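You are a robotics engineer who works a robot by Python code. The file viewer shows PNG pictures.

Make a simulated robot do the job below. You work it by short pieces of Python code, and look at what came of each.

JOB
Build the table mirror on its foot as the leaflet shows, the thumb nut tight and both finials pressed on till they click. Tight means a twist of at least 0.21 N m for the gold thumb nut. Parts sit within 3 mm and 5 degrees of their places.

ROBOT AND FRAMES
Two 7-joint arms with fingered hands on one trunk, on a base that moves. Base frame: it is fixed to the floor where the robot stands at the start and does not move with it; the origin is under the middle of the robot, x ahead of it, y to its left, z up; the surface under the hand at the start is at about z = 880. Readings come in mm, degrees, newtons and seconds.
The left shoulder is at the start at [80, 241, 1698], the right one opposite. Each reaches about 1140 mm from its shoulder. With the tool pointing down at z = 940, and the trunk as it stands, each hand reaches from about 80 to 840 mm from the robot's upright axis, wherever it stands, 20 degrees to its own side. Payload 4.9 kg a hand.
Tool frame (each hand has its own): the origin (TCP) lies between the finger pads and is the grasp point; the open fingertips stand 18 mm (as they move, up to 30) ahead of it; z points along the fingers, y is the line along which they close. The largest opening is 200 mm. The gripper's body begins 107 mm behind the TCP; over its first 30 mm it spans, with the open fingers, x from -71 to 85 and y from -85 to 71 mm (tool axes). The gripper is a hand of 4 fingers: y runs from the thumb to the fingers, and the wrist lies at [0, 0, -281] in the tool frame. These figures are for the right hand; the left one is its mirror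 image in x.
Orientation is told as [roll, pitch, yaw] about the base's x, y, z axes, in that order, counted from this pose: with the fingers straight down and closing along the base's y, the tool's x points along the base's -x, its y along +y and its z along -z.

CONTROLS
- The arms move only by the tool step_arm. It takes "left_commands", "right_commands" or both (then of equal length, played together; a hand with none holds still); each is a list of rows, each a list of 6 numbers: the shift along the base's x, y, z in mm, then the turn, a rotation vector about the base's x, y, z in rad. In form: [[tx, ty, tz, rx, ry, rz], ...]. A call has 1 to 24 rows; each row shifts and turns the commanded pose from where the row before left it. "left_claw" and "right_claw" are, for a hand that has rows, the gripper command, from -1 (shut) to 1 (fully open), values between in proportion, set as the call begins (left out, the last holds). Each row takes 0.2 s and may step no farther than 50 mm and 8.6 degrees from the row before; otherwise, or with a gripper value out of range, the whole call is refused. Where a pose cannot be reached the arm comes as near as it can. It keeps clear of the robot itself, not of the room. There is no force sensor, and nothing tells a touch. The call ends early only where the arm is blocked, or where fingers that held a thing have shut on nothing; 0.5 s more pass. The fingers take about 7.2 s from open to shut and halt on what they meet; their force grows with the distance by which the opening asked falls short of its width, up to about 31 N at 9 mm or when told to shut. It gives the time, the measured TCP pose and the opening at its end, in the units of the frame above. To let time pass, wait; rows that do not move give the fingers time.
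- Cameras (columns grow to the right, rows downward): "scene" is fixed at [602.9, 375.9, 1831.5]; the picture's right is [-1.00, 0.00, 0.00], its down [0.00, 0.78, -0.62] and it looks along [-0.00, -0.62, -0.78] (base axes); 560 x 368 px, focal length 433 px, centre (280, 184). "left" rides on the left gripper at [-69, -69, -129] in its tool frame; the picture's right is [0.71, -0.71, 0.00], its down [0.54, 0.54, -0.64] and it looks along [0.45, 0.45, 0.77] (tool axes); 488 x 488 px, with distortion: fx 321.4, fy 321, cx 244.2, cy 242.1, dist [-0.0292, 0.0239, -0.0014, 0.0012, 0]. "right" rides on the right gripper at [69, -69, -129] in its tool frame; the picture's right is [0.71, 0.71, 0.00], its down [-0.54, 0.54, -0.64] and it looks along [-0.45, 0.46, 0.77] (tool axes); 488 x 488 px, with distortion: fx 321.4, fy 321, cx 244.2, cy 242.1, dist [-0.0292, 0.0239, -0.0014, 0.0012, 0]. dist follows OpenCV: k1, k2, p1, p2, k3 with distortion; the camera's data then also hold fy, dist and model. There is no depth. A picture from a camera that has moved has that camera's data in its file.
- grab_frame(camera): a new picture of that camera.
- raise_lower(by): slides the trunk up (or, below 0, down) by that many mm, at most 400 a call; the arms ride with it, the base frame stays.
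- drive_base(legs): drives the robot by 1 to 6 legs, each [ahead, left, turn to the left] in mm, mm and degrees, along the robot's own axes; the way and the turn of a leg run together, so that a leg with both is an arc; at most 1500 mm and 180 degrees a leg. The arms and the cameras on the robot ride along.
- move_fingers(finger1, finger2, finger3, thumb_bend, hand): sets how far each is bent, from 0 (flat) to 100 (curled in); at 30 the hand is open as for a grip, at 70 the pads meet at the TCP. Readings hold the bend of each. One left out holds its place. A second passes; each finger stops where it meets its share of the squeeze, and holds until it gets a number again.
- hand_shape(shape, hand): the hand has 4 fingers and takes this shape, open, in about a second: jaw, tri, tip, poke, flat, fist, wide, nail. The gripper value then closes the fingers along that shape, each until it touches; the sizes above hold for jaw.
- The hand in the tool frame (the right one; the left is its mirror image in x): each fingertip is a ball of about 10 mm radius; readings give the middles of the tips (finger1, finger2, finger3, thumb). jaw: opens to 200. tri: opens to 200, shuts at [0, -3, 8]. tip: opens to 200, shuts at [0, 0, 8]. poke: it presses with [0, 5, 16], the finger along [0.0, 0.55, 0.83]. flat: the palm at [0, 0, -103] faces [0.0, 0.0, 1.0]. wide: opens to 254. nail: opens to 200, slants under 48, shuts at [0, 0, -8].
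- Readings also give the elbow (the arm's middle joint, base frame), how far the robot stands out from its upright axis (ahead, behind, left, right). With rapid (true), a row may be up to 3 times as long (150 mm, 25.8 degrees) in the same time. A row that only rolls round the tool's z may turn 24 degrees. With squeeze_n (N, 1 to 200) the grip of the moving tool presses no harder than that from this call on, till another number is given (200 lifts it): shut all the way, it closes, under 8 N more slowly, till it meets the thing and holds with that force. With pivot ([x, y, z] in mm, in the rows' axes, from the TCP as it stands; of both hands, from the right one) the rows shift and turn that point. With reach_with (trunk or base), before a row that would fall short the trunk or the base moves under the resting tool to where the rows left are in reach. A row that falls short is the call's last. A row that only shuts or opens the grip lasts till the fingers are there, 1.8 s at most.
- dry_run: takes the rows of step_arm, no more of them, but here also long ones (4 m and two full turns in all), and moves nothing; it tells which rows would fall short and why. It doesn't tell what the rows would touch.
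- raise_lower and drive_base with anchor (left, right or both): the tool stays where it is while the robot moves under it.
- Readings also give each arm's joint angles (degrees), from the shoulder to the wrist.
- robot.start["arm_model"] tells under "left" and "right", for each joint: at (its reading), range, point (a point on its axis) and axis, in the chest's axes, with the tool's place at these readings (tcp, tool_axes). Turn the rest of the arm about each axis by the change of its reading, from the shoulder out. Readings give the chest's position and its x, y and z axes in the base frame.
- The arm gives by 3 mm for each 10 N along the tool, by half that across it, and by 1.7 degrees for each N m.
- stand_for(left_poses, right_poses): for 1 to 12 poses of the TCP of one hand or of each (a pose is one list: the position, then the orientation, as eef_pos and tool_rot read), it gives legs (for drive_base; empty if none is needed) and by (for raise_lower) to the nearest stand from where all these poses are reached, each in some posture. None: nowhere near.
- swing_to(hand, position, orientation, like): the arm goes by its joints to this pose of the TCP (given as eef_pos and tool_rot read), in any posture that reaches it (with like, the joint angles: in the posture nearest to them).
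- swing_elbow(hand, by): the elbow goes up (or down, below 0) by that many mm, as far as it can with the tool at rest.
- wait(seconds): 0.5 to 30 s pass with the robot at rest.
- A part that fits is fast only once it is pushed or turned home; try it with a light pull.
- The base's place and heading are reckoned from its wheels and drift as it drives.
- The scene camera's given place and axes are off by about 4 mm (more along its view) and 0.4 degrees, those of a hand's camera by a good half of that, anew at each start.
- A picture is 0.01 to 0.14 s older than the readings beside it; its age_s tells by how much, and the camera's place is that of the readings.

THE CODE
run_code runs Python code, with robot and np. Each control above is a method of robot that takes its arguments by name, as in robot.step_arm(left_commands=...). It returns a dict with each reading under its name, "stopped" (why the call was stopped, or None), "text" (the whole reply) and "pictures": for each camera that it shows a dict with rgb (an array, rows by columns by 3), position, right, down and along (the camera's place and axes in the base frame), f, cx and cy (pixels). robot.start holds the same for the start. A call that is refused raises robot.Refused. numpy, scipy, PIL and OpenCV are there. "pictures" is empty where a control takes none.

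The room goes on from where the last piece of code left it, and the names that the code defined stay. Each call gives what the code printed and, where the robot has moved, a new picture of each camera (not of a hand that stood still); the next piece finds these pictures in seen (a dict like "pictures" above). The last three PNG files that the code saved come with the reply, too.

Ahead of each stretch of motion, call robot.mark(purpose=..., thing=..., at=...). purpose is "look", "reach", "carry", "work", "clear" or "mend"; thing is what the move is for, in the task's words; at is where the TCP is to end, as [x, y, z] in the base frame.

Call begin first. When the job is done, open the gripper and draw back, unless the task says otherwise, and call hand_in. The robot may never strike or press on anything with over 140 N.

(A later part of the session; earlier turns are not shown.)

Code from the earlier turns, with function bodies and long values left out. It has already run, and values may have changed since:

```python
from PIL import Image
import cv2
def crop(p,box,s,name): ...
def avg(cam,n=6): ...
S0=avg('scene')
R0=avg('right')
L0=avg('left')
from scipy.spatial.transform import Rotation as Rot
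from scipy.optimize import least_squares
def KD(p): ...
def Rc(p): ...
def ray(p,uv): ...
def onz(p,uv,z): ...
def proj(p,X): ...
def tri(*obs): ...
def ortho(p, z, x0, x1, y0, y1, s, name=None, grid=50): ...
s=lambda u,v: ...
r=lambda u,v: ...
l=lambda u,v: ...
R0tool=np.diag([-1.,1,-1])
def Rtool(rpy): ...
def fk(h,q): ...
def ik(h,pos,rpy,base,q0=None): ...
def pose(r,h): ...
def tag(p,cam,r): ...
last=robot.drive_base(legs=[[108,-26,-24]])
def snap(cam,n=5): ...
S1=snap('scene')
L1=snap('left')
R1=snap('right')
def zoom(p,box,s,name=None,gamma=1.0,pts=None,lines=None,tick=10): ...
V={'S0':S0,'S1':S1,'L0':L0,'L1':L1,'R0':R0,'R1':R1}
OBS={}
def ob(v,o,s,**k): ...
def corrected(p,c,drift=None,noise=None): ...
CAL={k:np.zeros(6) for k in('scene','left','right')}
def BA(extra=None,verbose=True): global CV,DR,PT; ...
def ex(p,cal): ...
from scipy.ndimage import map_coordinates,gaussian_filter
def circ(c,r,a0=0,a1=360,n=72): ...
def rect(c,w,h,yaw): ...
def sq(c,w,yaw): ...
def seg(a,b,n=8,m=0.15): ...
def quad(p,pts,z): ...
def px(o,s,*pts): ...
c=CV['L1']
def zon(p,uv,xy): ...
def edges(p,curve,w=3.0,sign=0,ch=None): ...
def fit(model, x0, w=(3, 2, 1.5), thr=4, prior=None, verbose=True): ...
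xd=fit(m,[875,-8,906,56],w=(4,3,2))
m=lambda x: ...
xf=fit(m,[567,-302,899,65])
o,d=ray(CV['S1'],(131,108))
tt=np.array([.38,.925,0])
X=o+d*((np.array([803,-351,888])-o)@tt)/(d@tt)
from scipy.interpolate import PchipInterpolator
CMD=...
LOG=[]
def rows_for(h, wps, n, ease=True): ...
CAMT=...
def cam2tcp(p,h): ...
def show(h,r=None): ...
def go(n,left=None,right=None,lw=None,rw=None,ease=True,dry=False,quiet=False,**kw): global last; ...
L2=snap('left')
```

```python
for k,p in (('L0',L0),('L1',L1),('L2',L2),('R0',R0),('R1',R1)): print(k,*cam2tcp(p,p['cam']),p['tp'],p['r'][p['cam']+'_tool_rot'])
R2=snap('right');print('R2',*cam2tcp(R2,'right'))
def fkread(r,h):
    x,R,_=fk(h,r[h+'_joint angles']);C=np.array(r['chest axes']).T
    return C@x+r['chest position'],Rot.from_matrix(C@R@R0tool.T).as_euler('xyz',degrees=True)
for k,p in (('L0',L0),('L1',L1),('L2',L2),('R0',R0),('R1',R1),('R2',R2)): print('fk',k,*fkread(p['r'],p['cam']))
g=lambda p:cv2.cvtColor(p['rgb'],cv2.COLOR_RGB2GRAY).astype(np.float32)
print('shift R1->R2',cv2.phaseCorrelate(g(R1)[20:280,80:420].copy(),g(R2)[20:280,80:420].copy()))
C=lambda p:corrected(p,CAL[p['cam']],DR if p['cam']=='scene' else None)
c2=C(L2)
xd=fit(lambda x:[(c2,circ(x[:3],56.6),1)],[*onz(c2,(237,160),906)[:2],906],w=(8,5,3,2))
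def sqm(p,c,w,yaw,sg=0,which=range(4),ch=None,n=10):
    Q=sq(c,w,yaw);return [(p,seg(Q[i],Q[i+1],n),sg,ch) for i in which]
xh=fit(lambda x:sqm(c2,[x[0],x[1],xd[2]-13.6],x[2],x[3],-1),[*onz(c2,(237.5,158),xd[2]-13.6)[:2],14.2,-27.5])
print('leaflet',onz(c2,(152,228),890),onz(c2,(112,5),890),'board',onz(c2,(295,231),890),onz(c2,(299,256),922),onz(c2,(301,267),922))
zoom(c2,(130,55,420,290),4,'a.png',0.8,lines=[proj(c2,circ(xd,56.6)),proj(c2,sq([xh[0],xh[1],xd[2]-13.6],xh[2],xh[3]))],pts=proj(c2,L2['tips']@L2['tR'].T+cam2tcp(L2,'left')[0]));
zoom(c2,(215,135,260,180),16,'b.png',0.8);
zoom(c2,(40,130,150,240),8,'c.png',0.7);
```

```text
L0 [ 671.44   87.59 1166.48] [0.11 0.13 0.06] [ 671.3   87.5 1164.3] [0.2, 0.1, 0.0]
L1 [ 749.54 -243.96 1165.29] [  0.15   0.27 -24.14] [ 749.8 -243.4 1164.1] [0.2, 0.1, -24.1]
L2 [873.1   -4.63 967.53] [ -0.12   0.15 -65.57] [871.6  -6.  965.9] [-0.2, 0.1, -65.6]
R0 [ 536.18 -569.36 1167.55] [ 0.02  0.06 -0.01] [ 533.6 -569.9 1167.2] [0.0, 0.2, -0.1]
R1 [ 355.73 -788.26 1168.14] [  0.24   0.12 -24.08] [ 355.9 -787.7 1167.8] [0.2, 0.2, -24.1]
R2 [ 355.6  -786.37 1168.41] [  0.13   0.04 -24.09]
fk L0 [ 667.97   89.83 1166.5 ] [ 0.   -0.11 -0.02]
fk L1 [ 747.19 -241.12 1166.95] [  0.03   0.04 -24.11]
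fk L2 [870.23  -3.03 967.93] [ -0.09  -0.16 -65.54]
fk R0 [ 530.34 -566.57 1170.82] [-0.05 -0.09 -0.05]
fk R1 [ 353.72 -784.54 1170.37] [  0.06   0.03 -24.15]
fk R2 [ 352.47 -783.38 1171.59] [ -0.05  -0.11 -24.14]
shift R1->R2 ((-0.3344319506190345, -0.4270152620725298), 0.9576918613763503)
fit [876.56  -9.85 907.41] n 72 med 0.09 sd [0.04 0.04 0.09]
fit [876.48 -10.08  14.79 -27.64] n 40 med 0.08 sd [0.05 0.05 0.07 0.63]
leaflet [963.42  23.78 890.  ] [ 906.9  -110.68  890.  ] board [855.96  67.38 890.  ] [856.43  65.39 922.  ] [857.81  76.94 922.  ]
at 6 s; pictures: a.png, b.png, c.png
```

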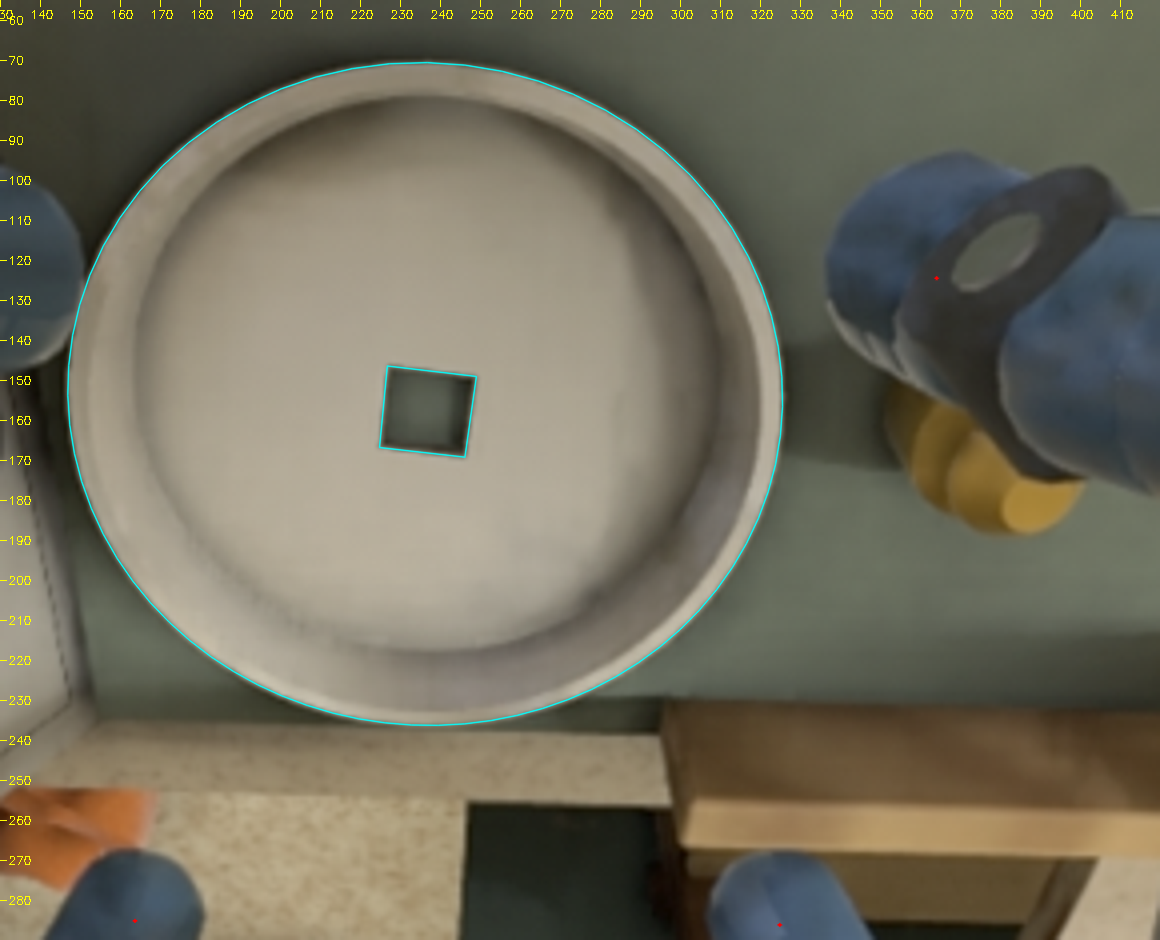

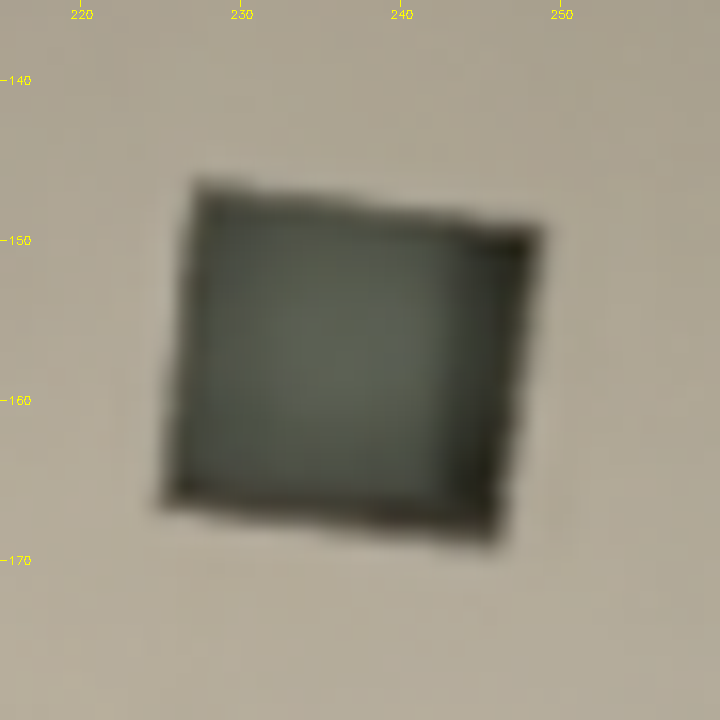

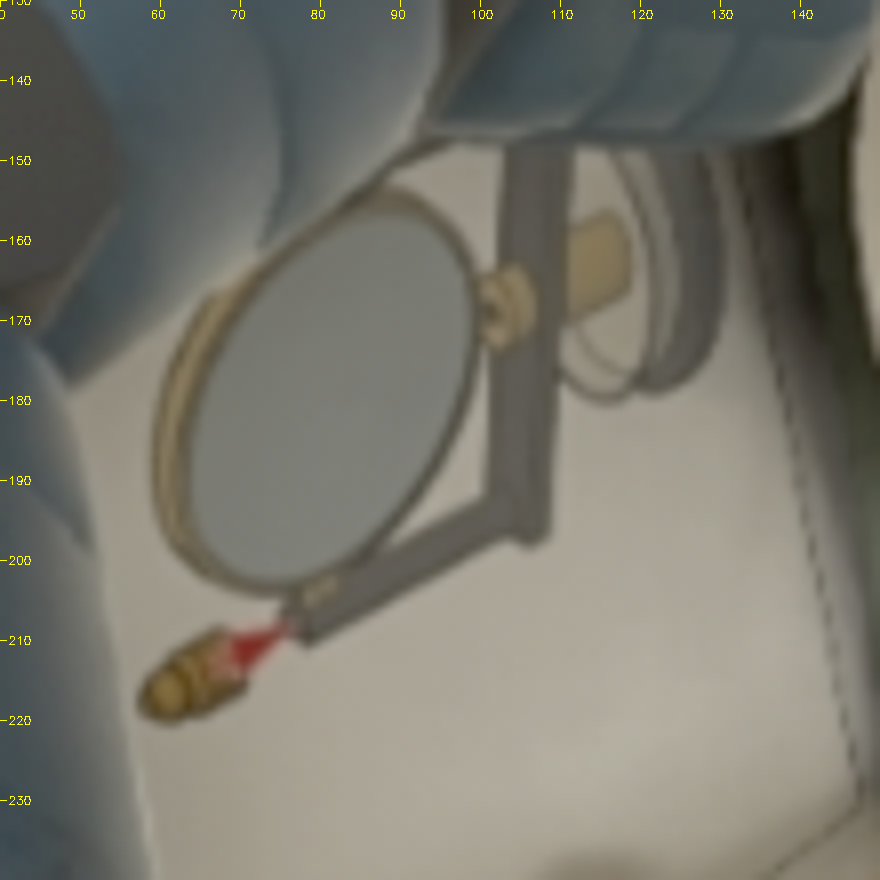

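```python
for h in CAMT:
    U,_,W_=np.linalg.svd(CAMT[h][1]);CAMT[h]=(CAMT[h][0],U@W_)
def T(p,c=None):
    h=p['cam'];c=CAL[h] if c is None else c
    if 'sm' not in p: p['sm']=[gaussian_filter(p['rgb'][...,k].astype(float),0.6) for k in range(3)]
    q=dict(p);pos,R=CAMT[h];q['position']=pos+R@c[:3];q['right'],q['down'],q['along']=(R@Rot.from_rotvec(np.radians(c[3:])).as_matrix()).T;return q
def Wd(p,tp,rpy,c=None):
    q=T(p,c);R=Rtool(rpy);q['position']=np.array(tp)+R@q['position']
    for k in('right','down','along'):q[k]=R@q[k]
    q['tp']=np.array(tp,float);q['tR']=R;return q
def best(p):
    h=p['cam'];a,b=cam2tcp(p,h);rr=np.array(p['r'][h+'_tool_rot']);b[2]=rr[2]+(b[2]-rr[2]+180)%360-180
    return (a+p['tp'])/2,(b+rr)/2
def sil(campos,c,r,half=70):
    v=c-campos;D=np.linalg.norm(v);v/=D
    e=c[:2]/np.linalg.norm(c[:2]);ax=c-np.r_[60*e,-100];a=ax-v*(ax@v);a/=np.linalg.norm(a);b=np.cross(v,a)
    t=np.radians(np.linspace(-half,half,21));rr=r*np.sqrt(1-r*r/D/D)
    return c-v*r*r/D+rr*(np.cos(t)[:,None]*a+np.sin(t)[:,None]*b)
def tipmodel(ps):
    def m(x):
        out=[]
        for p in ps:
            q=T(p,x[:6])
            out+=[(q,sil(q['position'],t,x[6]),0) for t in p['tips']]
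        return out
    return m
xl=fit(tipmodel([L0,L1,L2]),[0,0,0,0,0,0,10],w=(6,4,3,2),prior=[.5,.5,.7,.05,.05,.05,1])
xr=fit(tipmodel([R0,R1]),[0,0,0,0,0,0,10],w=(6,4,3,2),prior=[.5,.5,.7,.05,.05,.05,1])
def tiles(p,x):
    q=T(p,x[:6]);out=[]
    for t in p['tips']:
        u,v=proj(q,t)[0].astype(int);out.append(zoom(q,(u-40,v-40,u+40,v+40),4,None,0.7,lines=[proj(q,sil(q['position'],t,x[6]))]))
    return np.hstack(out)
Image.fromarray(np.vstack([tiles(L1,xl),tiles(L2,xl),tiles(R1,xr)])).save('a.png')
```

```text
fit [ 1.93 -1.52 -0.96 -0.05 -0.47  0.   11.01] n 236 med 0.45 sd [0.15 0.17 0.05 0.03 0.04 0.02 0.07]
fit [ 0.25  5.33  6.49  1.06  0.13  0.24 11.01] n 122 med 0.3 sd [0.16 0.31 0.14 0.06 0.05 0.03 0.11]
at 6 s; pictures: a.png
```

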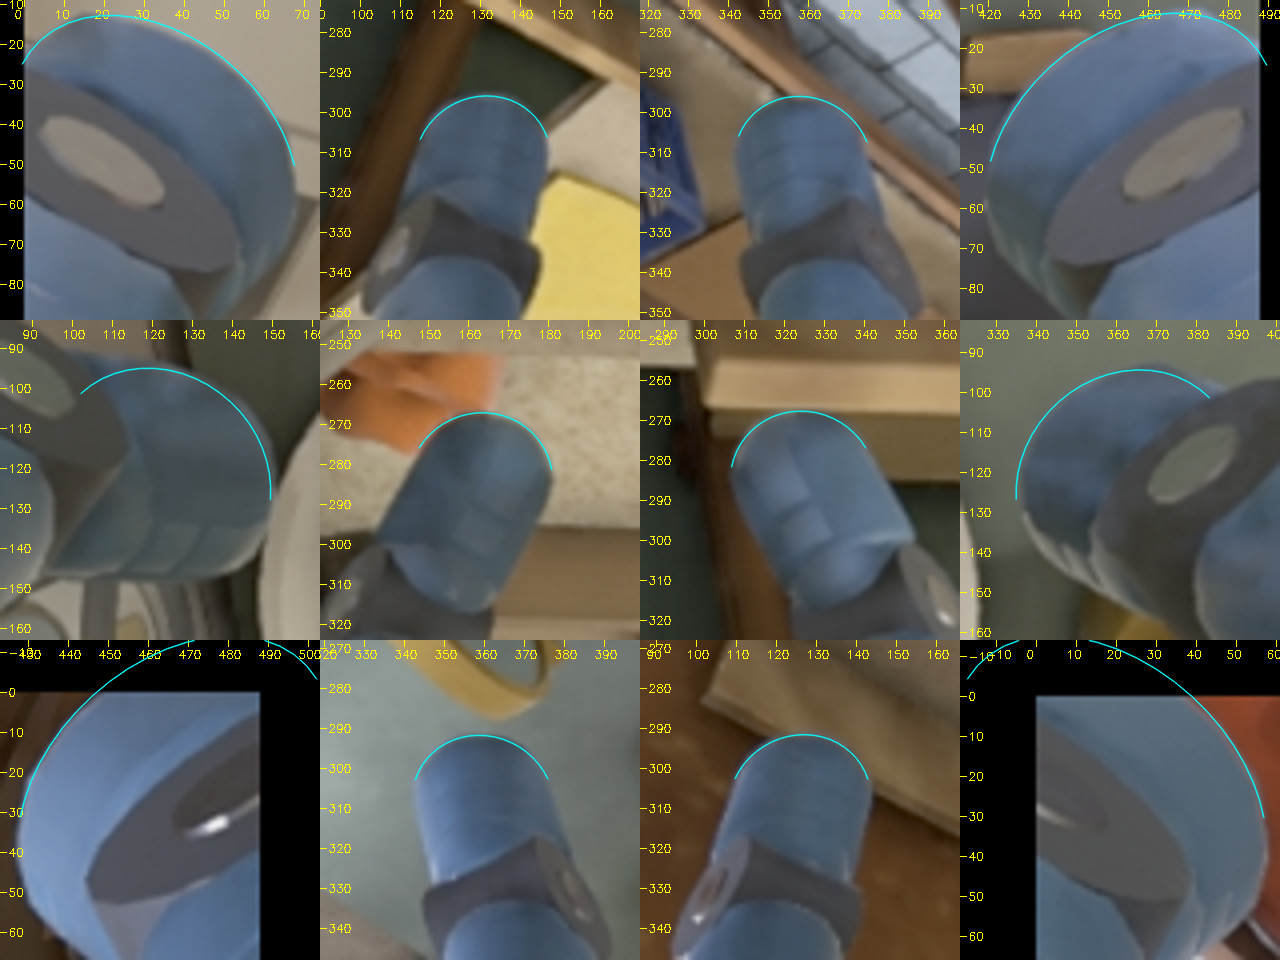

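```python
CAL['left']=np.array([0.5,-1.7,-0.9,0,-0.08,-0.08])
def rel(h,dx=0,dy=0,dz=0,dyaw=0): return [*(CMD[h][0]+[dx,dy,dz]),CMD[h][1][0],CMD[h][1][1],CMD[h][1][2]+dyaw]
robot.mark(purpose='reach',thing='dish',at=[877,-12,910])
go(6,left=[rel('left',3.2,-5.1,-20,2.5),rel('left',3.2,-5.1,-56,2.5)])
L3=snap('left')
t3=T(L3)
def circT(x,r): return circ(x,r)
x=fit(lambda x:[(t3,circ(x,56.6),-1)],[0,0,4.1],w=(6,4,2))
zoom(t3,(90,70,400,340),4,'a.png',0.8,lines=[proj(t3,circ(x,56.6))]);
if np.linalg.norm(x[:2])<3 and 2<x[2]<7:
    go(4,left=[],lw=0,squeeze_n=12)
    L4=snap('left');t4=T(L4);x=fit(lambda x:[(t4,circ(x,56.6),-1)],x,w=(6,4,2))
```

```text
left t 8.0 cmd [877.6 -13.1 909. ] [  0.   0. -63.] | read [876.5, -12.2, 914.8] [0.2, 1.4, -62.7] w 122.6
   tips [[-72.0, 0.1, 7.9], [-0.2, 71.2, 7.7], [70.9, -1.5, 8.2], [0.1, -71.6, 8.0]] bend [46.0, 46.0, 46.0, 46.0] 
   q [2.0, 25.2, 13.8, 55.2, -7.0, -80.5, 38.1] elbow [483.4, 60.2, 1311.4] chest [102.5, -54.0, 1698.4]
fit [1.94 0.74 9.45] n 62 med 0.37 sd [0.05 0.07 0.13]
at 8 s; pictures: scene, left, a.png
```

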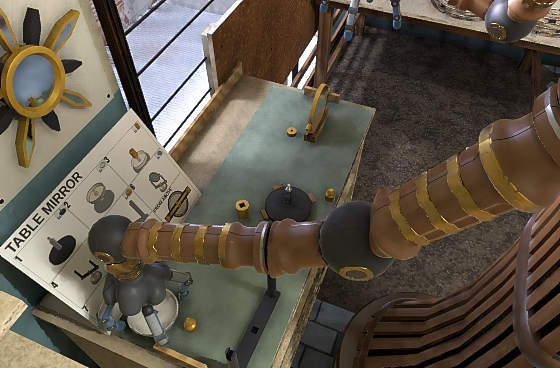

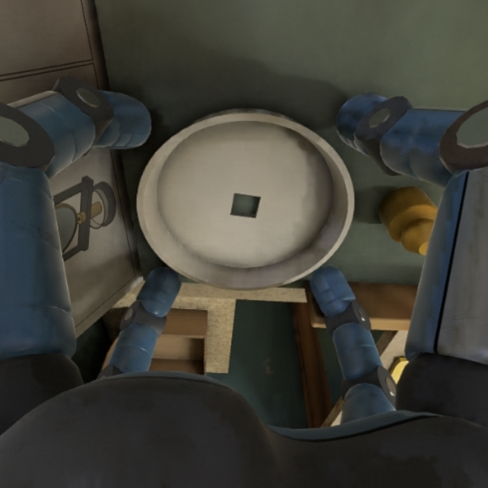

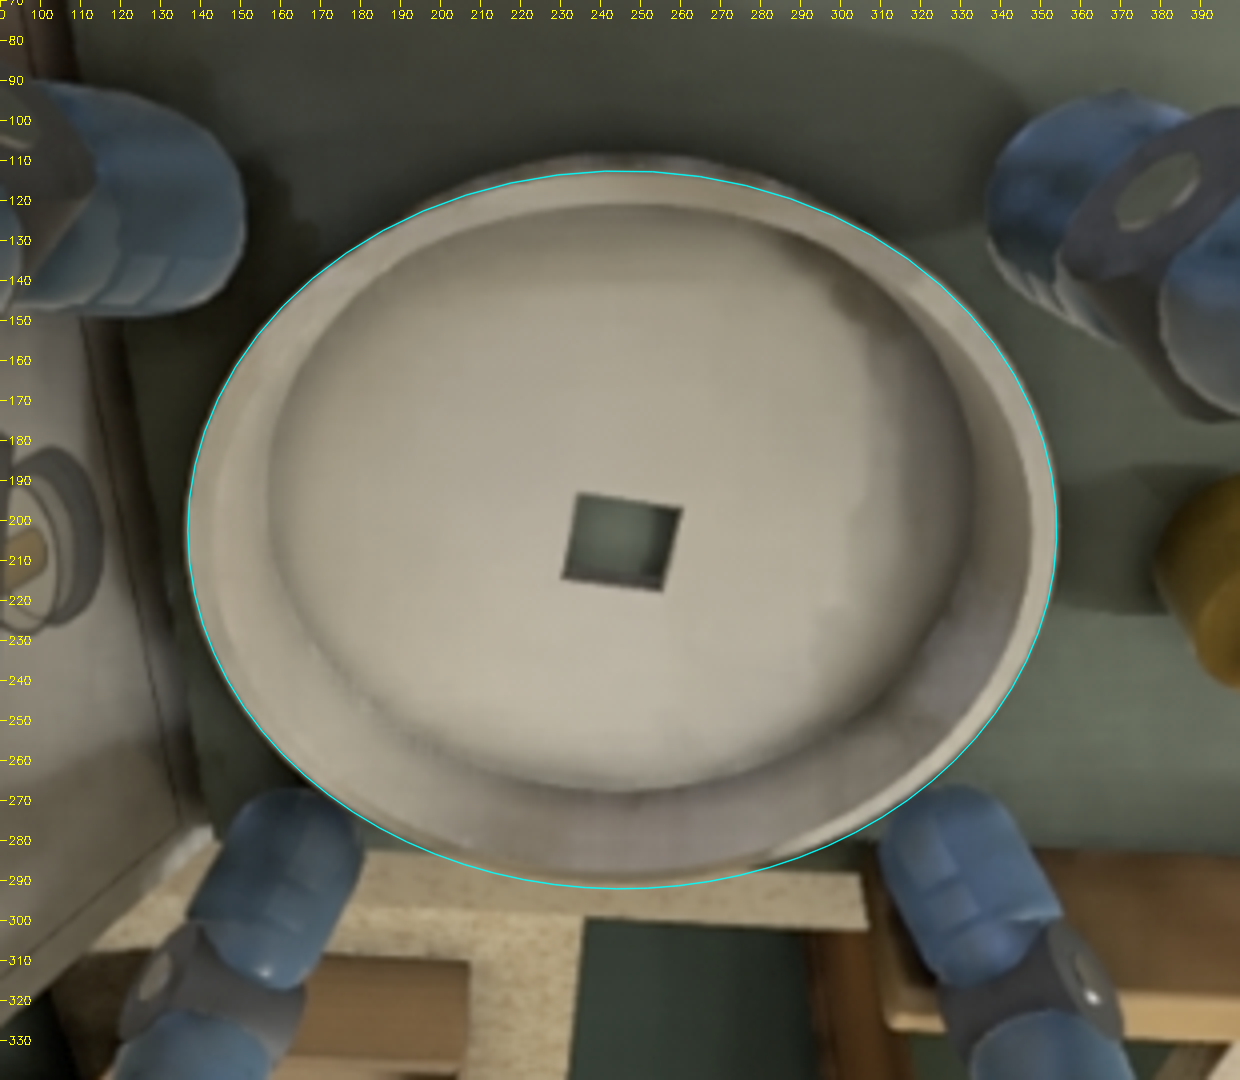

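```python
def onplane(p,uv,n,d0):
    o,d=ray(p,uv);n=np.array(n,float);return o+d*(d0-o@n)/(d@n)
for w in(11,13,15):
    print(w,'f3 distal',onplane(t3,(362,316),[0,1,0],-w),'thumb distal',onplane(t3,(379.5,117),[1,0,0],-w),'f2 distal',onplane(t3,(128,314),[1,0,0],-w),'f3 mid',onplane(t3,(388,383),[0,1,0],-w),'th mid',onplane(t3,(474,128),[1,0,0],-w))
w3=Wd(L3,*best(L3));print(best(L3))
x=fit(lambda x:[(w3,circ(x,56.6),1)],[876,-10,906.5],w=(6,4,2))
print('board top',onz(w3,(312.5,327),x[2]+15),onz(w3,(385,320),x[2]+15),onz(w3,(385,329),x[2]+15),'bottom',onz(w3,(385,283),x[2]-16.4))
print('leaf',onz(w3,(141,274),x[2]-16.4),onz(w3,(124,160),x[2]-16.4))
print('tips',L3['tips']@w3['tR'].T+w3['tp'])
S3=snap('scene')
zoom(S3,(85,255,215,368),9,'a.png',0.7);zoom(L3,(280,240,440,420),6,'b.png',0.7);
```

```text
11 f3 distal [ 86.41 -11.   -13.31] thumb distal [-11.   -76.74 -17.27] f2 distal [-11.    83.93 -13.59] f3 mid [ 90.62 -11.   -52.  ] th mid [-11.   -89.59 -51.99]
13 f3 distal [ 81.17 -13.   -17.17] thumb distal [-13.   -76.53 -21.05] f2 distal [-13.    78.69 -17.49] f3 mid [ 85.24 -13.   -54.57] th mid [-13.   -88.95 -54.59]
15 f3 distal [ 75.93 -15.   -21.04] thumb distal [-15.   -76.33 -24.82] f2 distal [-15.    73.44 -21.39] f3 mid [ 79.86 -15.   -57.14] th mid [-15.   -88.31 -57.19]
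(array([876.39, -12.4 , 915.86]), array([  0.23,   1.39, -62.76]))
fit [875.82 -10.35 906.74] n 62 med 0.11 sd [0.03 0.04 0.07]
board top [857.35  75.18 921.74] [811.67  82.8  921.74] [811.93  93.41 921.74] bottom [801.43  85.95 890.34]
leaf [961.41  22.45 890.34] [926.74 -55.69 890.34]
tips [[909.36 -76.17 906.21]
 [939.73  20.18 908.44]
 [842.55  50.13 909.37]
 [812.62 -44.89 907.57]]
at 8 s; pictures: a.png, b.png
```

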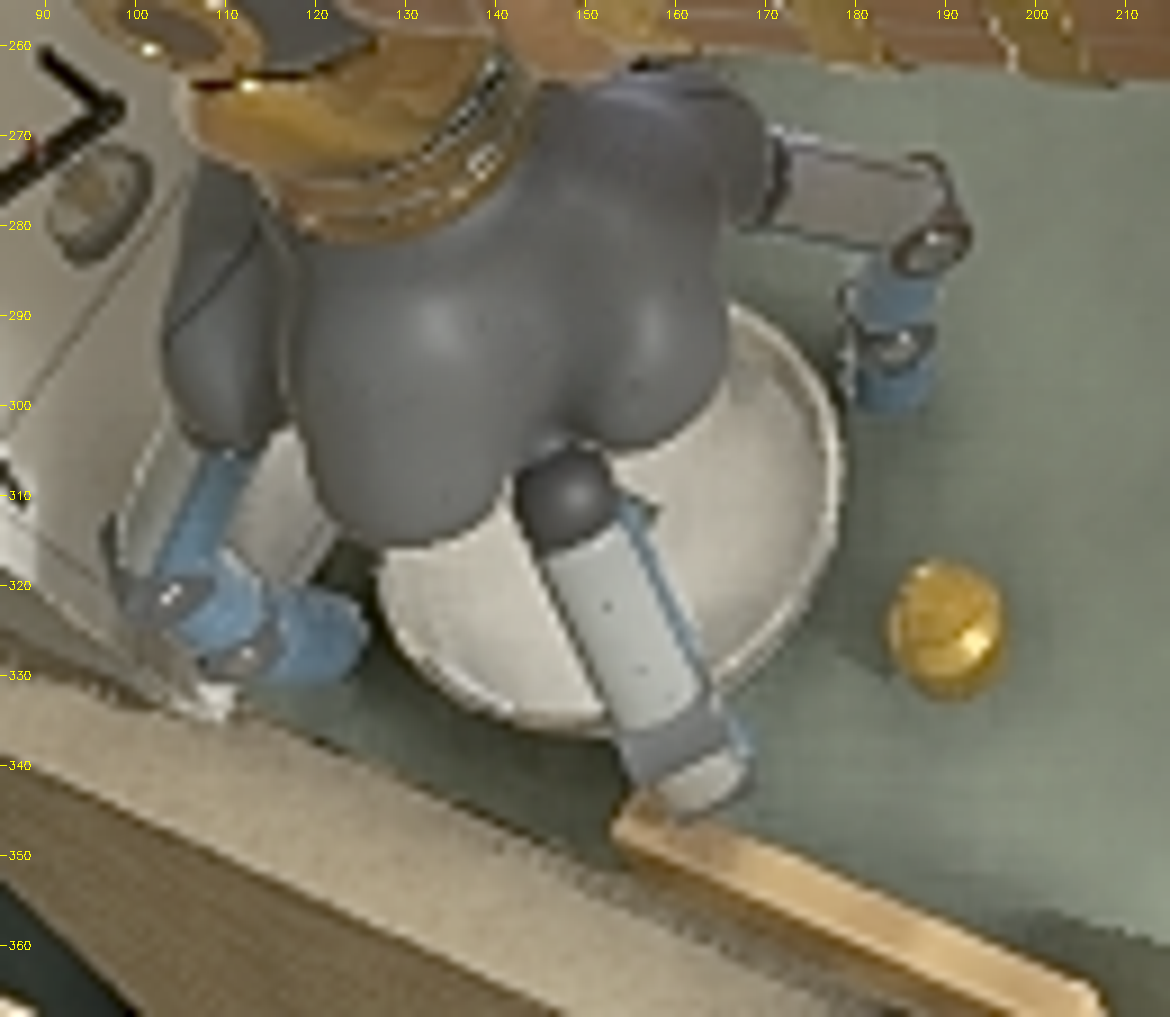

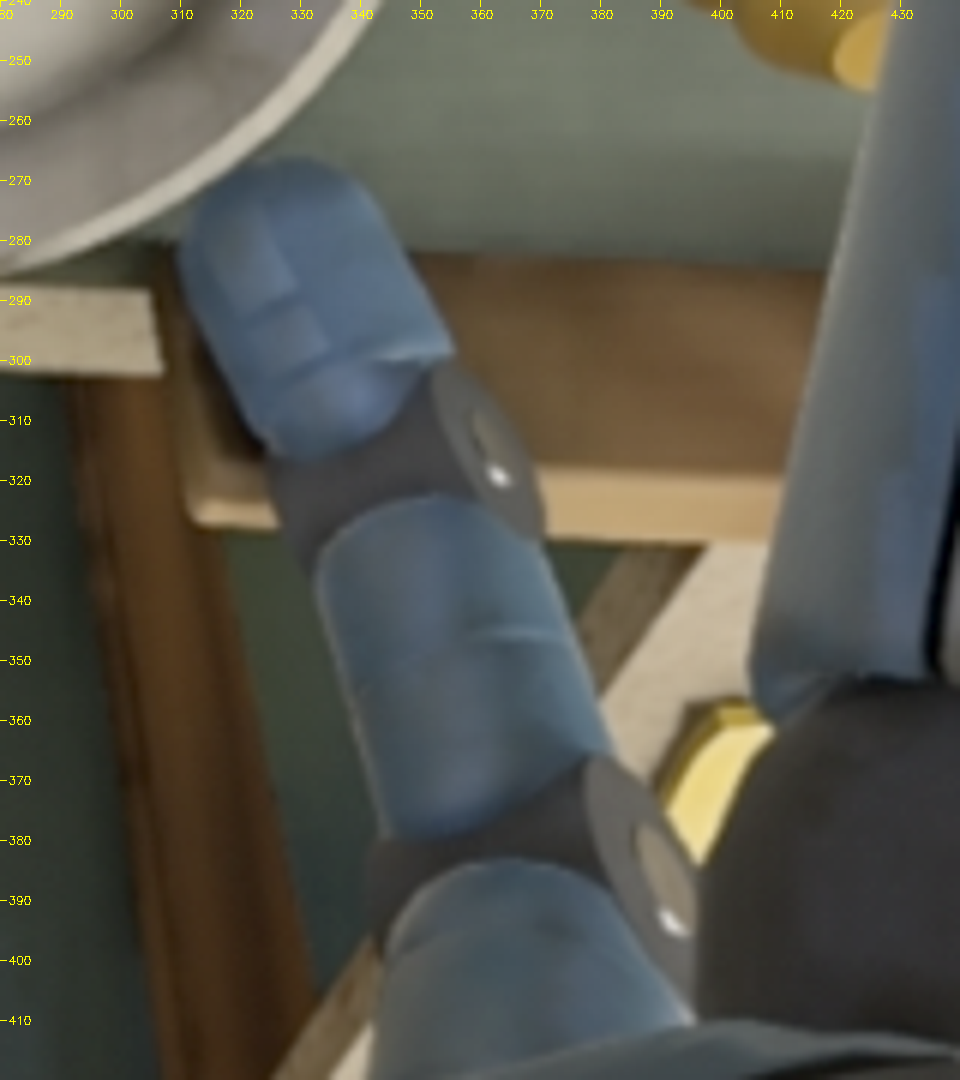

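```python
robot.mark(purpose='mend',thing='dish',at=[876,-11,911])
go(5,left=[rel('left',0,0,5,4),rel('left',-0.3,0,0.5,6)],lw=118)
L3=snap('left');t3=T(L3)
x=fit(lambda x:[(t3,circ(x,56.6),-1)],[0,0,4.6],w=(6,4,2))
if np.linalg.norm(x[:2])<3 and 2<x[2]<7:
    robot.mark(purpose='reach',thing='dish',at=[876,-11,911])
    go(1,left=[],lw=0,squeeze_n=12)
    L4=snap('left');t4=T(L4);x=fit(lambda x:[(t4,circ(x,56.6),-1)],x,w=(6,4,2))
```

```text
left t 9.5 cmd [877.3 -13.1 909.5] [  0.   0. -57.] | read [876.8, -10.7, 912.2] [0.0, 0.2, -57.1] w 117.6
   tips [[-69.4, -0.1, 8.1], [0.1, 69.3, 7.6], [69.1, -0.1, 9.0], [0.6, -68.0, 7.7]] bend [47.0, 46.0, 46.0, 47.0] 
   q [1.6, 24.7, 15.1, 55.7, -6.3, -79.8, 42.7] elbow [479.7, 65.4, 1307.7] chest [104.8, -53.1, 1697.8]
fit [0.29 1.84 5.06] n 61 med 0.09 sd [0.03 0.03 0.07]
left t 10.8 cmd [877.3 -13.1 909.5] [  0.   0. -57.] | read [876.5, -11.1, 912.0] [0.1, 0.2, -57.1] w 104.2
   tips [[-62.5, 0.1, 8.0], [0.3, 63.4, 8.5], [60.6, 0.4, 8.2], [-0.2, -59.5, 8.8]] bend [49.0, 49.0, 49.0, 49.0] 
   q [1.5, 24.6, 15.1, 55.9, -6.4, -79.7, 42.8] elbow [478.7, 63.6, 1307.3] chest [105.0, -53.2, 1697.7]
fit [0.55 2.47 4.36] n 61 med 0.09 sd [0.04 0.04 0.07]
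at 11 s; pictures: scene, left
```

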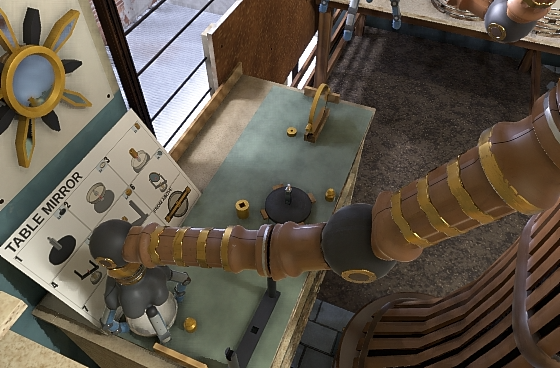

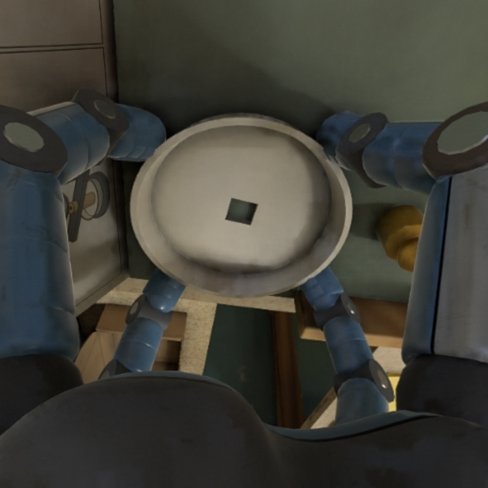

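```python
robot.mark(purpose='carry',thing='dish',at=[567,-302,930])
go(15,left=[[876,-13.5,950,-57],[830,-55,1010,-56],[612,-252,1045,-52.3]])
L5=snap('left');S5=snap('scene');t5=T(L5)
x=fit(lambda x:[(t5,circ(x,56.6),-1)],x,w=(6,4,2))
w5=Wd(L5,*best(L5));print(best(L5))
u,v=proj(w5,[567,-302,950])[0].astype(int)
zoom(w5,(u-50,max(v-60,0),u+50,v+60),10,'a.png',0.7);print(u,v)
```

```text
left t 12.8 cmd [ 612. -252. 1045.] [  0.    0.  -52.3] | read [752.8, -120.6, 1035.1] [0.1, -0.1, -54.5] w 74.2
   tips [[-37.4, -0.1, 4.1], [-0.1, 36.6, 3.4], [35.8, 0.1, 2.7], [0.2, -40.1, 3.9]] bend [60.0, 60.0, 61.0, 56.0] 
   q [-13.3, 11.7, 11.1, 90.9, -2.2, -102.1, 61.5] elbow [379.4, 64.2, 1268.9] chest [103.9, -53.2, 1697.0]
STOPPED stopped in row 9 (left hand): the held thing left the tool; the commanded pose is now the measured one
t: 12.8
left_eef_pos: [752.8, -120.6, 1035.1]
left_tool_rot: [0.1, -0.1, -54.5]
left_width: 74.2
left_shape: jaw
left_bend: [60.0, 60.0, 61.0, 56.0]
left_fingertips: [[-37.4, -0.1, 4.1], [-0.1, 36.6, 3.4], [35.8, 0.1, 2.7], [0.2, -40.1, 3.9]]
left_joint angles: [-13.3, 11.7, 11.1, 90.9, -2.2, -102.1, 61.5]
left_elbow: [379.4, 64.2, 1268.9]
right_eef_pos: [354.7, -786.5, 1167.8]
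right_tool_rot: [0.1, 0.1, -24.1]
right_width: 200.0
right_shape: jaw
right_bend: [30.0, 30.0, 30.0, 30.0]
right_fingertips: [[109.7, 0.6, 7.3], [-0.6, 108.6, 8.5], [-108.2, -0.5, 8.5], [-0.1, -110.2, 8.3]]
right_joint angles: [77.9, 26.4, -54.9, 101.6, 23.8, -115.4, -105.3]
right_elbow: [62.5, -525.6, 1309.2]
left joints allow a turn about the tool's z of: [240.0, -110.0]
trunk travel left (down, up): [-716.0, 124.0]
robot x, y, heading: [100.5, -47.2, -24.1]
stands out: [710.0, 300.0, 331.0, 691.0]
chest position: [103.9, -53.2, 1697.0]
chest axes: [[0.9131, -0.4077, -0.0028], [0.4077, 0.9131, 0.0021], [0.0018, -0.0031, 1.0]]
stopped in row 9 (left hand): the held thing left the tool; the commanded pose is now the measured one
fit [-50.93 -15.94 -49.95] n 4 med 0.11 sd [5.52 2.03 6.28]
(array([ 752.75, -120.25, 1034.94]), array([  0.11,  -0.03, -54.46]))
Traceback (most recent call last):
  File "code17", line 8, in <module>
    zoom(w5,(u-50,max(v-60,0),u+50,v+60),10,'a.png',0.7);print(u,v)
    ~~~~^^^^^^^^^^^^^^^^^^^^^^^^^^^^^^^^^^^^^^^^^^^^^^^^
  File "code7", line 6, in zoom
    im=np.array(Image.fromarray(a).crop(box).resize((int((x1-x0)*s),int((y1-y0)*s)),Image.BICUBIC))
                ~~~~~~~~~~~~~~~~~~~~~~~^^^^^
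ValueError: Coordinate 'lower' is less than 'upper'
at 14 s; pictures: scene, left
```

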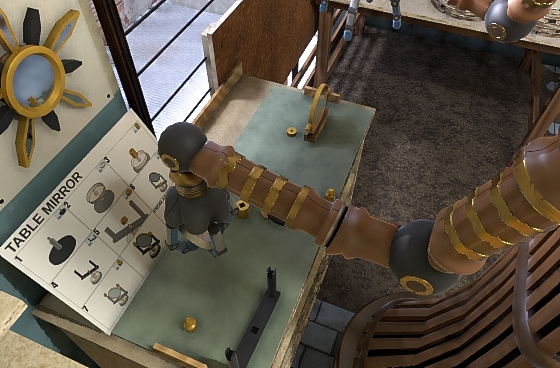

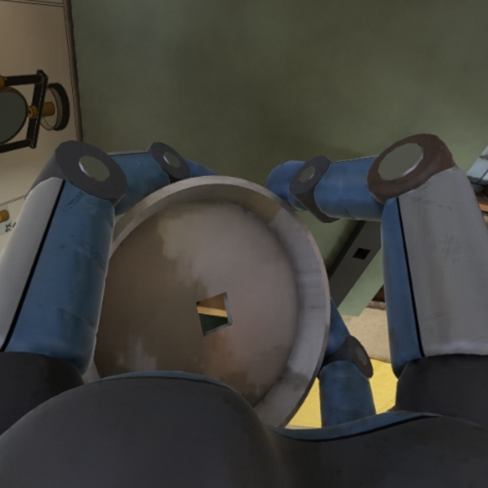

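```python
CMD['left']=[np.array([752.8,-120.4,1035.0]),np.array([0.1,-0.03,-54.46])]
def dishpts(x):
    R=Rot.from_rotvec(np.radians([x[3],x[4],0])).as_matrix()
    return circ([0,0,0],56.6,n=120)@R.T+x[:3],sq([0,0,13.6],14.7,x[5])@R.T+x[:3]
rim=np.array([(118,222),(160,187),(210,176),(260,185),(300,216),(322,258),(330,310),(322,362),(300,407)],float)
hole=np.array([(196,302),(226,292),(232,323),(204,337)],float)
from scipy.spatial import cKDTree
def f(x):
    R=Rot.from_rotvec(np.radians([x[3],x[4],0])).as_matrix()
    n=R[:,2];a=[np.linalg.norm(onplane(t5,u,n,n@x[:3])-x[:3])-56.6 for u in rim]
    return np.r_[a,(proj(t5,x[:3]+13.6*n)[0]-hole.mean(0))/2]
s_=least_squares(f,[0,0,-30,0,0]);print(s_.x,s_.fun)
a,b=dishpts(np.r_[s_.x,-29])
zoom(t5,(20,120,460,450),3,'a.png',0.7,lines=[proj(t5,a),proj(t5,b)]);zoom(S5,(150,170,260,270),10,'b.png',0.7);
print(a[::15])
for w in(12,13):
    print('thumb distal',onplane(t5,(307,175),[1,0,0],-w),'mid',onplane(t5,(400,158),[1,0,0],-w),'f1 distal',onplane(t5,(172,158),[0,1,0],-w),'mid',onplane(t5,(95,167),[0,1,0],-w))
```

```text
[  0.12   6.56 -51.37 -52.25   0.39] [-0.48  0.43 -0.29  0.05  0.26 -0.16 -0.11  0.24 -0.    0.34  0.12]
[[ 56.72   6.4  -51.7 ]
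 [ 39.76  31.12 -83.46]
 [ -0.79  41.22 -96.11]
 [-40.79  30.7  -82.14]
 [-56.45   5.81 -49.86]
 [-38.44 -18.62 -18.47]
 [  2.53 -28.07  -6.67]
 [ 42.06 -16.9  -21.47]]
thumb distal [-12.   -45.97 -19.26] mid [-12.   -73.45 -45.68] f1 distal [-51.2  -12.   -12.52] mid [-70.43 -12.   -46.94]
thumb distal [-13.   -46.39 -21.14] mid [-13.   -73.4  -47.11] f1 distal [-51.52 -13.   -14.5 ] mid [-70.43 -13.   -48.33]
at 14 s; pictures: a.png, b.png
```

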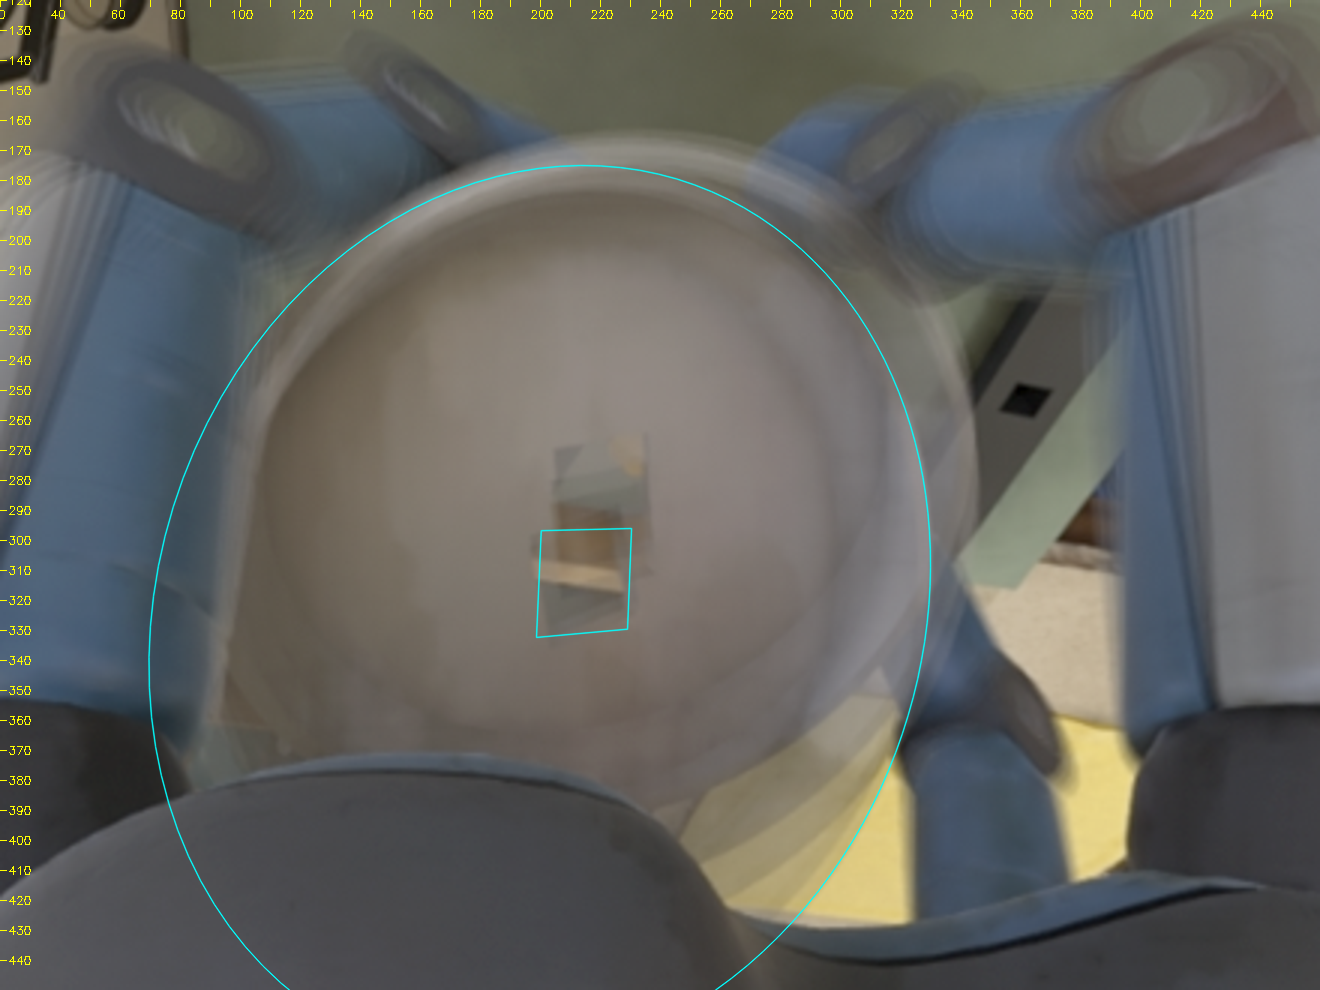

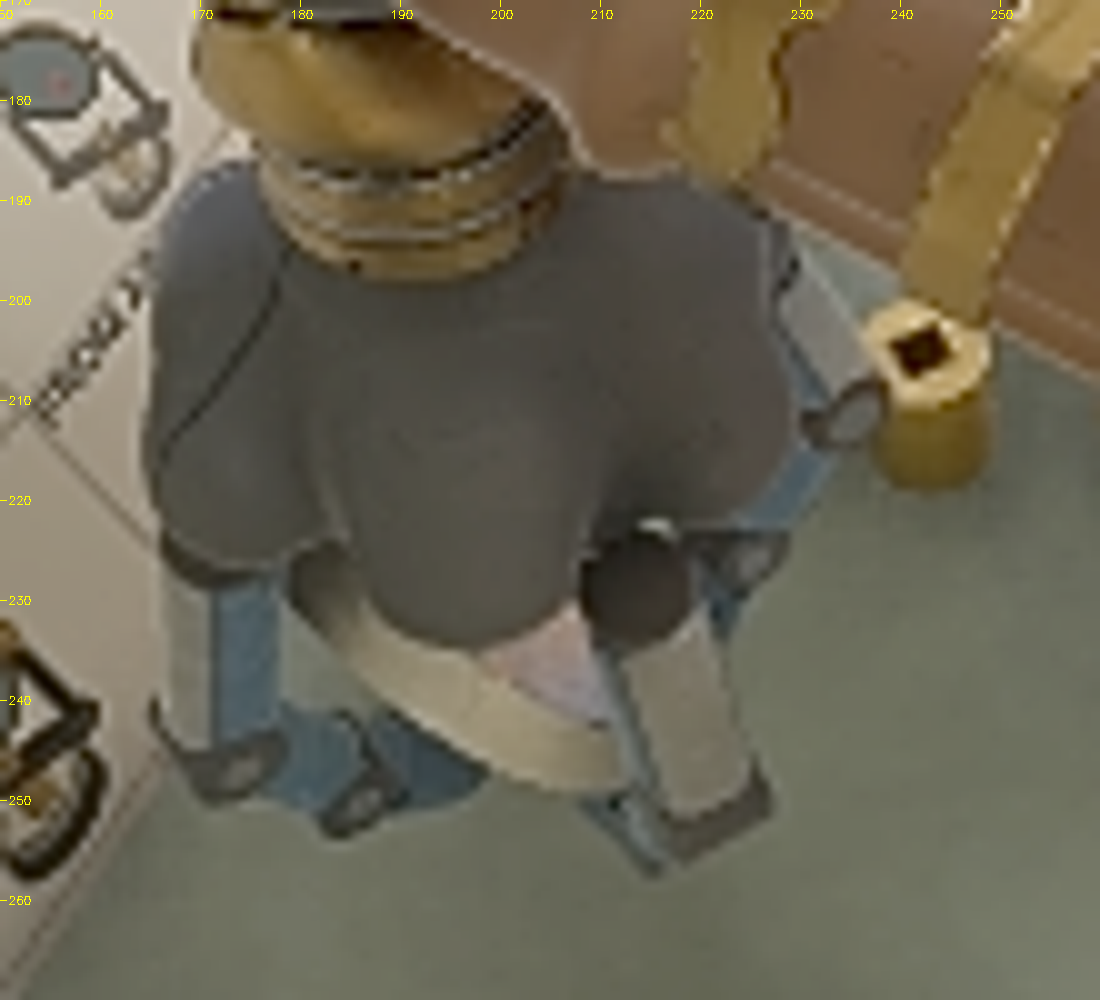

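```python
robot.mark(purpose='mend',thing='dish',at=[753,-120,911])
go(7,left=[[752.8,-120.4,910.5,-54.5]])
a1=robot.grab_frame(camera='left')['pictures']['left']['rgb']
go(1,left=[],lw=72)
a2=robot.grab_frame(camera='left')['pictures']['left']['rgb']
Image.fromarray(np.hstack([a1,a2])).save('a.png')
```

```text
left t 15.4 cmd [ 752.8 -120.4  910.5] [  0.    0.  -54.5] | read [752.9, -119.6, 909.9] [0.0, 0.0, -54.5] w 45.1
   tips [[-24.1, -0.6, 2.8], [-0.7, 19.6, 1.3], [22.5, 1.2, 3.1], [-0.8, -23.7, 3.9]] bend [66.0, 69.0, 67.0, 62.0] 
   q [-12.6, 12.3, 11.1, 72.9, -2.3, -84.8, 61.6] elbow [384.4, 65.6, 1269.1] chest [103.5, -53.0, 1697.8]
left t 17.1 cmd [ 752.8 -120.4  910.5] [  0.    0.  -54.5] | read [753.3, -119.5, 911.3] [0.0, 0.0, -54.5] w 75.6
   tips [[-43.9, -0.3, 8.1], [-0.5, 43.9, 8.3], [44.6, -0.4, 7.9], [0.2, -48.2, 7.7]] bend [56.0, 56.0, 56.0, 54.0] 
   q [-12.6, 12.3, 11.1, 73.0, -2.2, -84.9, 61.6] elbow [384.4, 65.6, 1269.1] chest [103.6, -52.7, 1697.0]
at 17 s; pictures: scene, left, a.png
```

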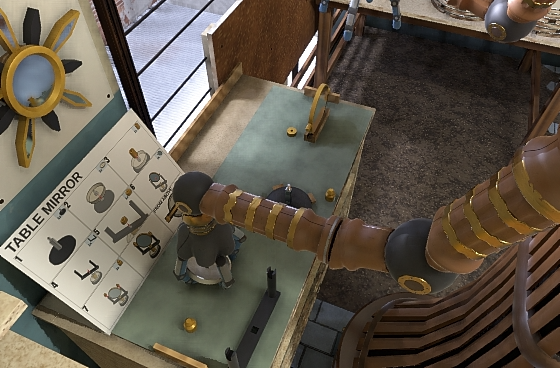

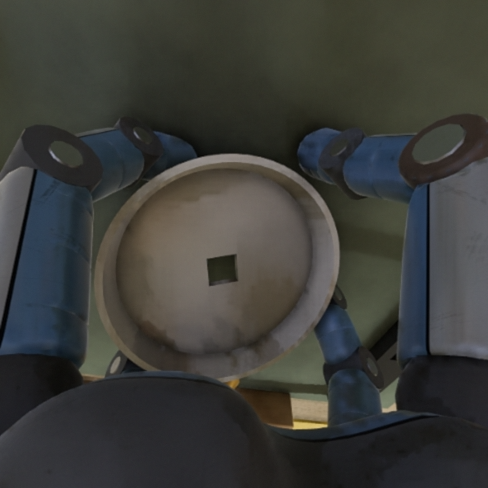

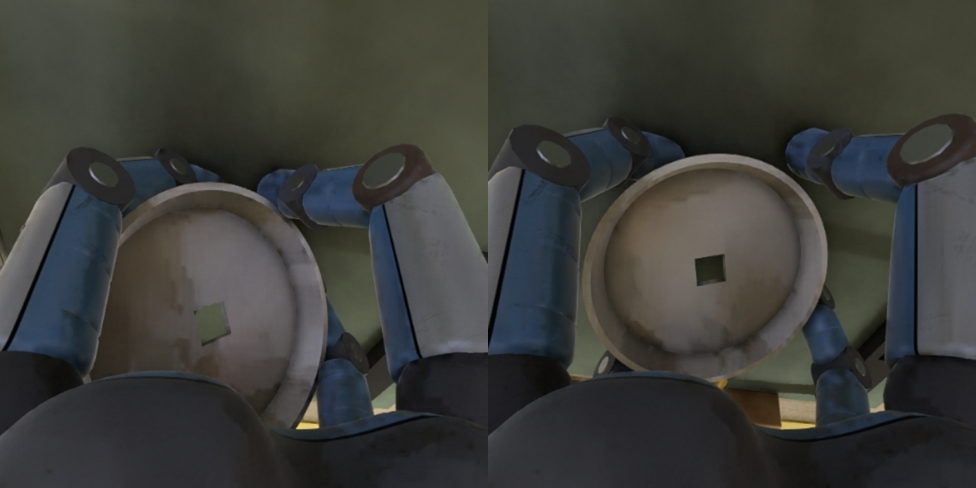

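```python
go(1,left=[],lw=118)
L6=snap('left');t6=T(L6)
def dishfit(t,x0,hy=None):
    def m(x):
        R=Rot.from_rotvec(np.radians([x[3],x[4],0])).as_matrix();return [(t,circ([0,0,0],56.6,n=120)@R.T+x[:3],-1)]
    x=fit(m,x0,w=(8,5,3,2));return x,m(x)[0][1]
x=fit(lambda x:[(t6,circ(x,56.6),-1)],[0,2,4],w=(10,6,4,2))
zoom(t6,(90,70,400,340),3,'a.png',0.8,lines=[proj(t6,circ(x,56.6))]);
```

```text
left t 18.4 cmd [ 752.8 -120.4  910.5] [  0.    0.  -54.5] | read [753.4, -119.9, 911.6] [0.1, 0.0, -54.5] w 119.5
   tips [[-69.0, 0.6, 8.2], [-0.5, 70.3, 7.5], [68.8, 0.4, 7.5], [-0.6, -69.6, 7.7]] bend [46.0, 46.0, 46.0, 46.0] 
   q [-12.7, 12.3, 11.1, 73.1, -2.3, -84.9, 61.7] elbow [384.4, 65.6, 1269.1] chest [103.5, -52.8, 1697.0]
fit [1.86 2.11 4.89] n 71 med 0.11 sd [0.04 0.04 0.06]
at 18 s; pictures: scene, left, a.png
```

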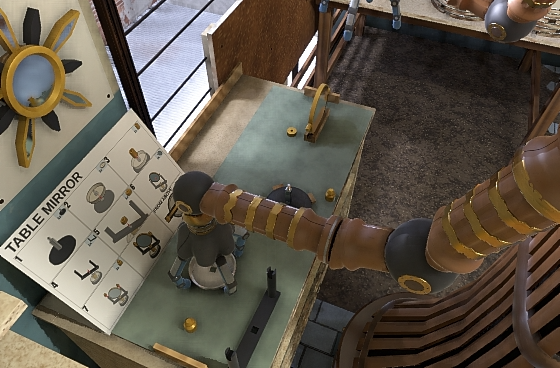

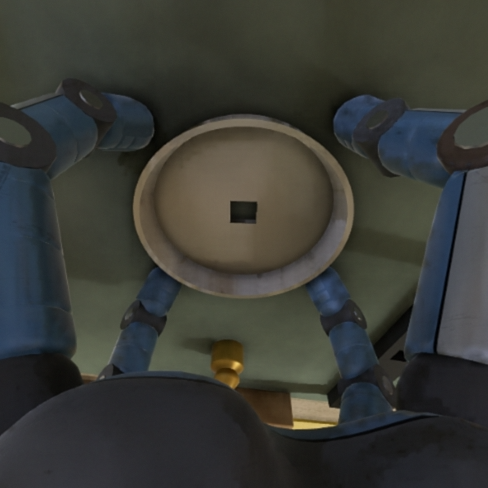

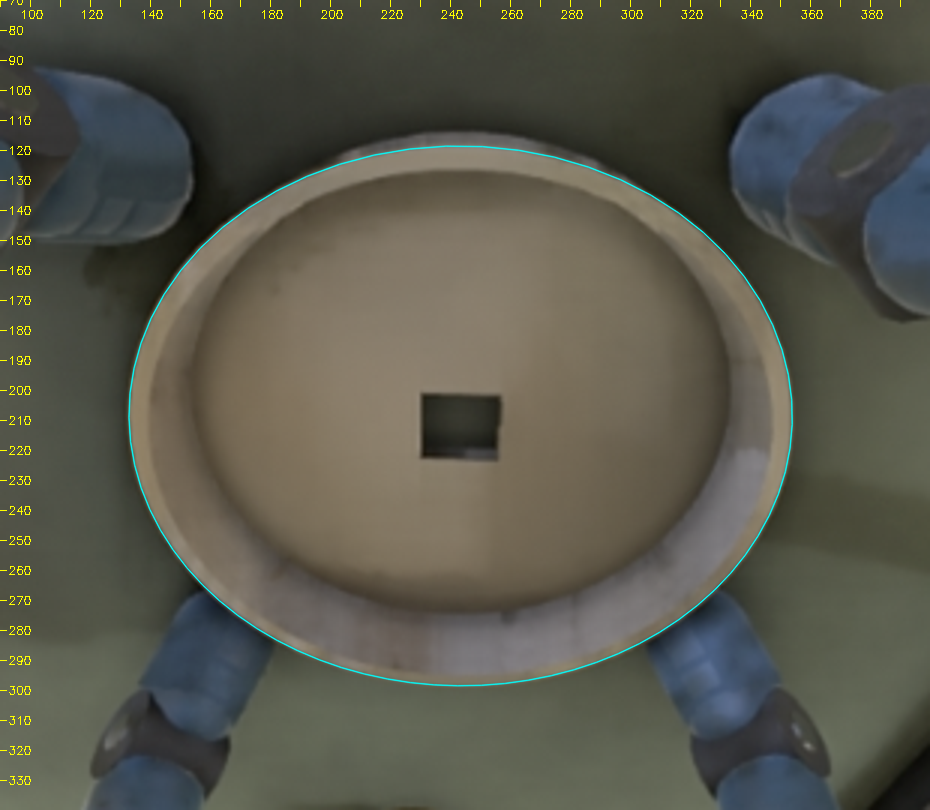

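```python
d=Rtool(CMD['left'][1])@np.array([0.8,1.0,0])
go(2,left=[rel('left',d[0],d[1],4)],quiet=True)
go(1,left=[],lw=107,squeeze_n=12)
L7=snap('left');t7=T(L7)
x,cv=dishfit(t7,[1,1,8.5,0,0])
```

```text
left t 20.4 cmd [ 753.15 -119.17  914.5 ] [  0.    0.  -54.5] | read [752.6, -118.6, 914.2] [0.0, 0.0, -54.5] w 106.3
   tips [[-63.6, -0.1, 7.6], [-0.3, 63.2, 8.2], [63.1, -0.1, 8.0], [-0.2, -62.7, 7.3]] bend [49.0, 49.0, 49.0, 49.0] 
   q [-12.5, 12.2, 11.2, 73.6, -2.3, -85.3, 61.5] elbow [384.6, 65.9, 1269.5] chest [104.1, -52.8, 1696.9]
fit [0.93 1.18 6.91 0.03 0.18] n 112 med 0.09 sd [0.04 0.04 0.07 0.07 0.07]
at 20 s; pictures: scene, left
```

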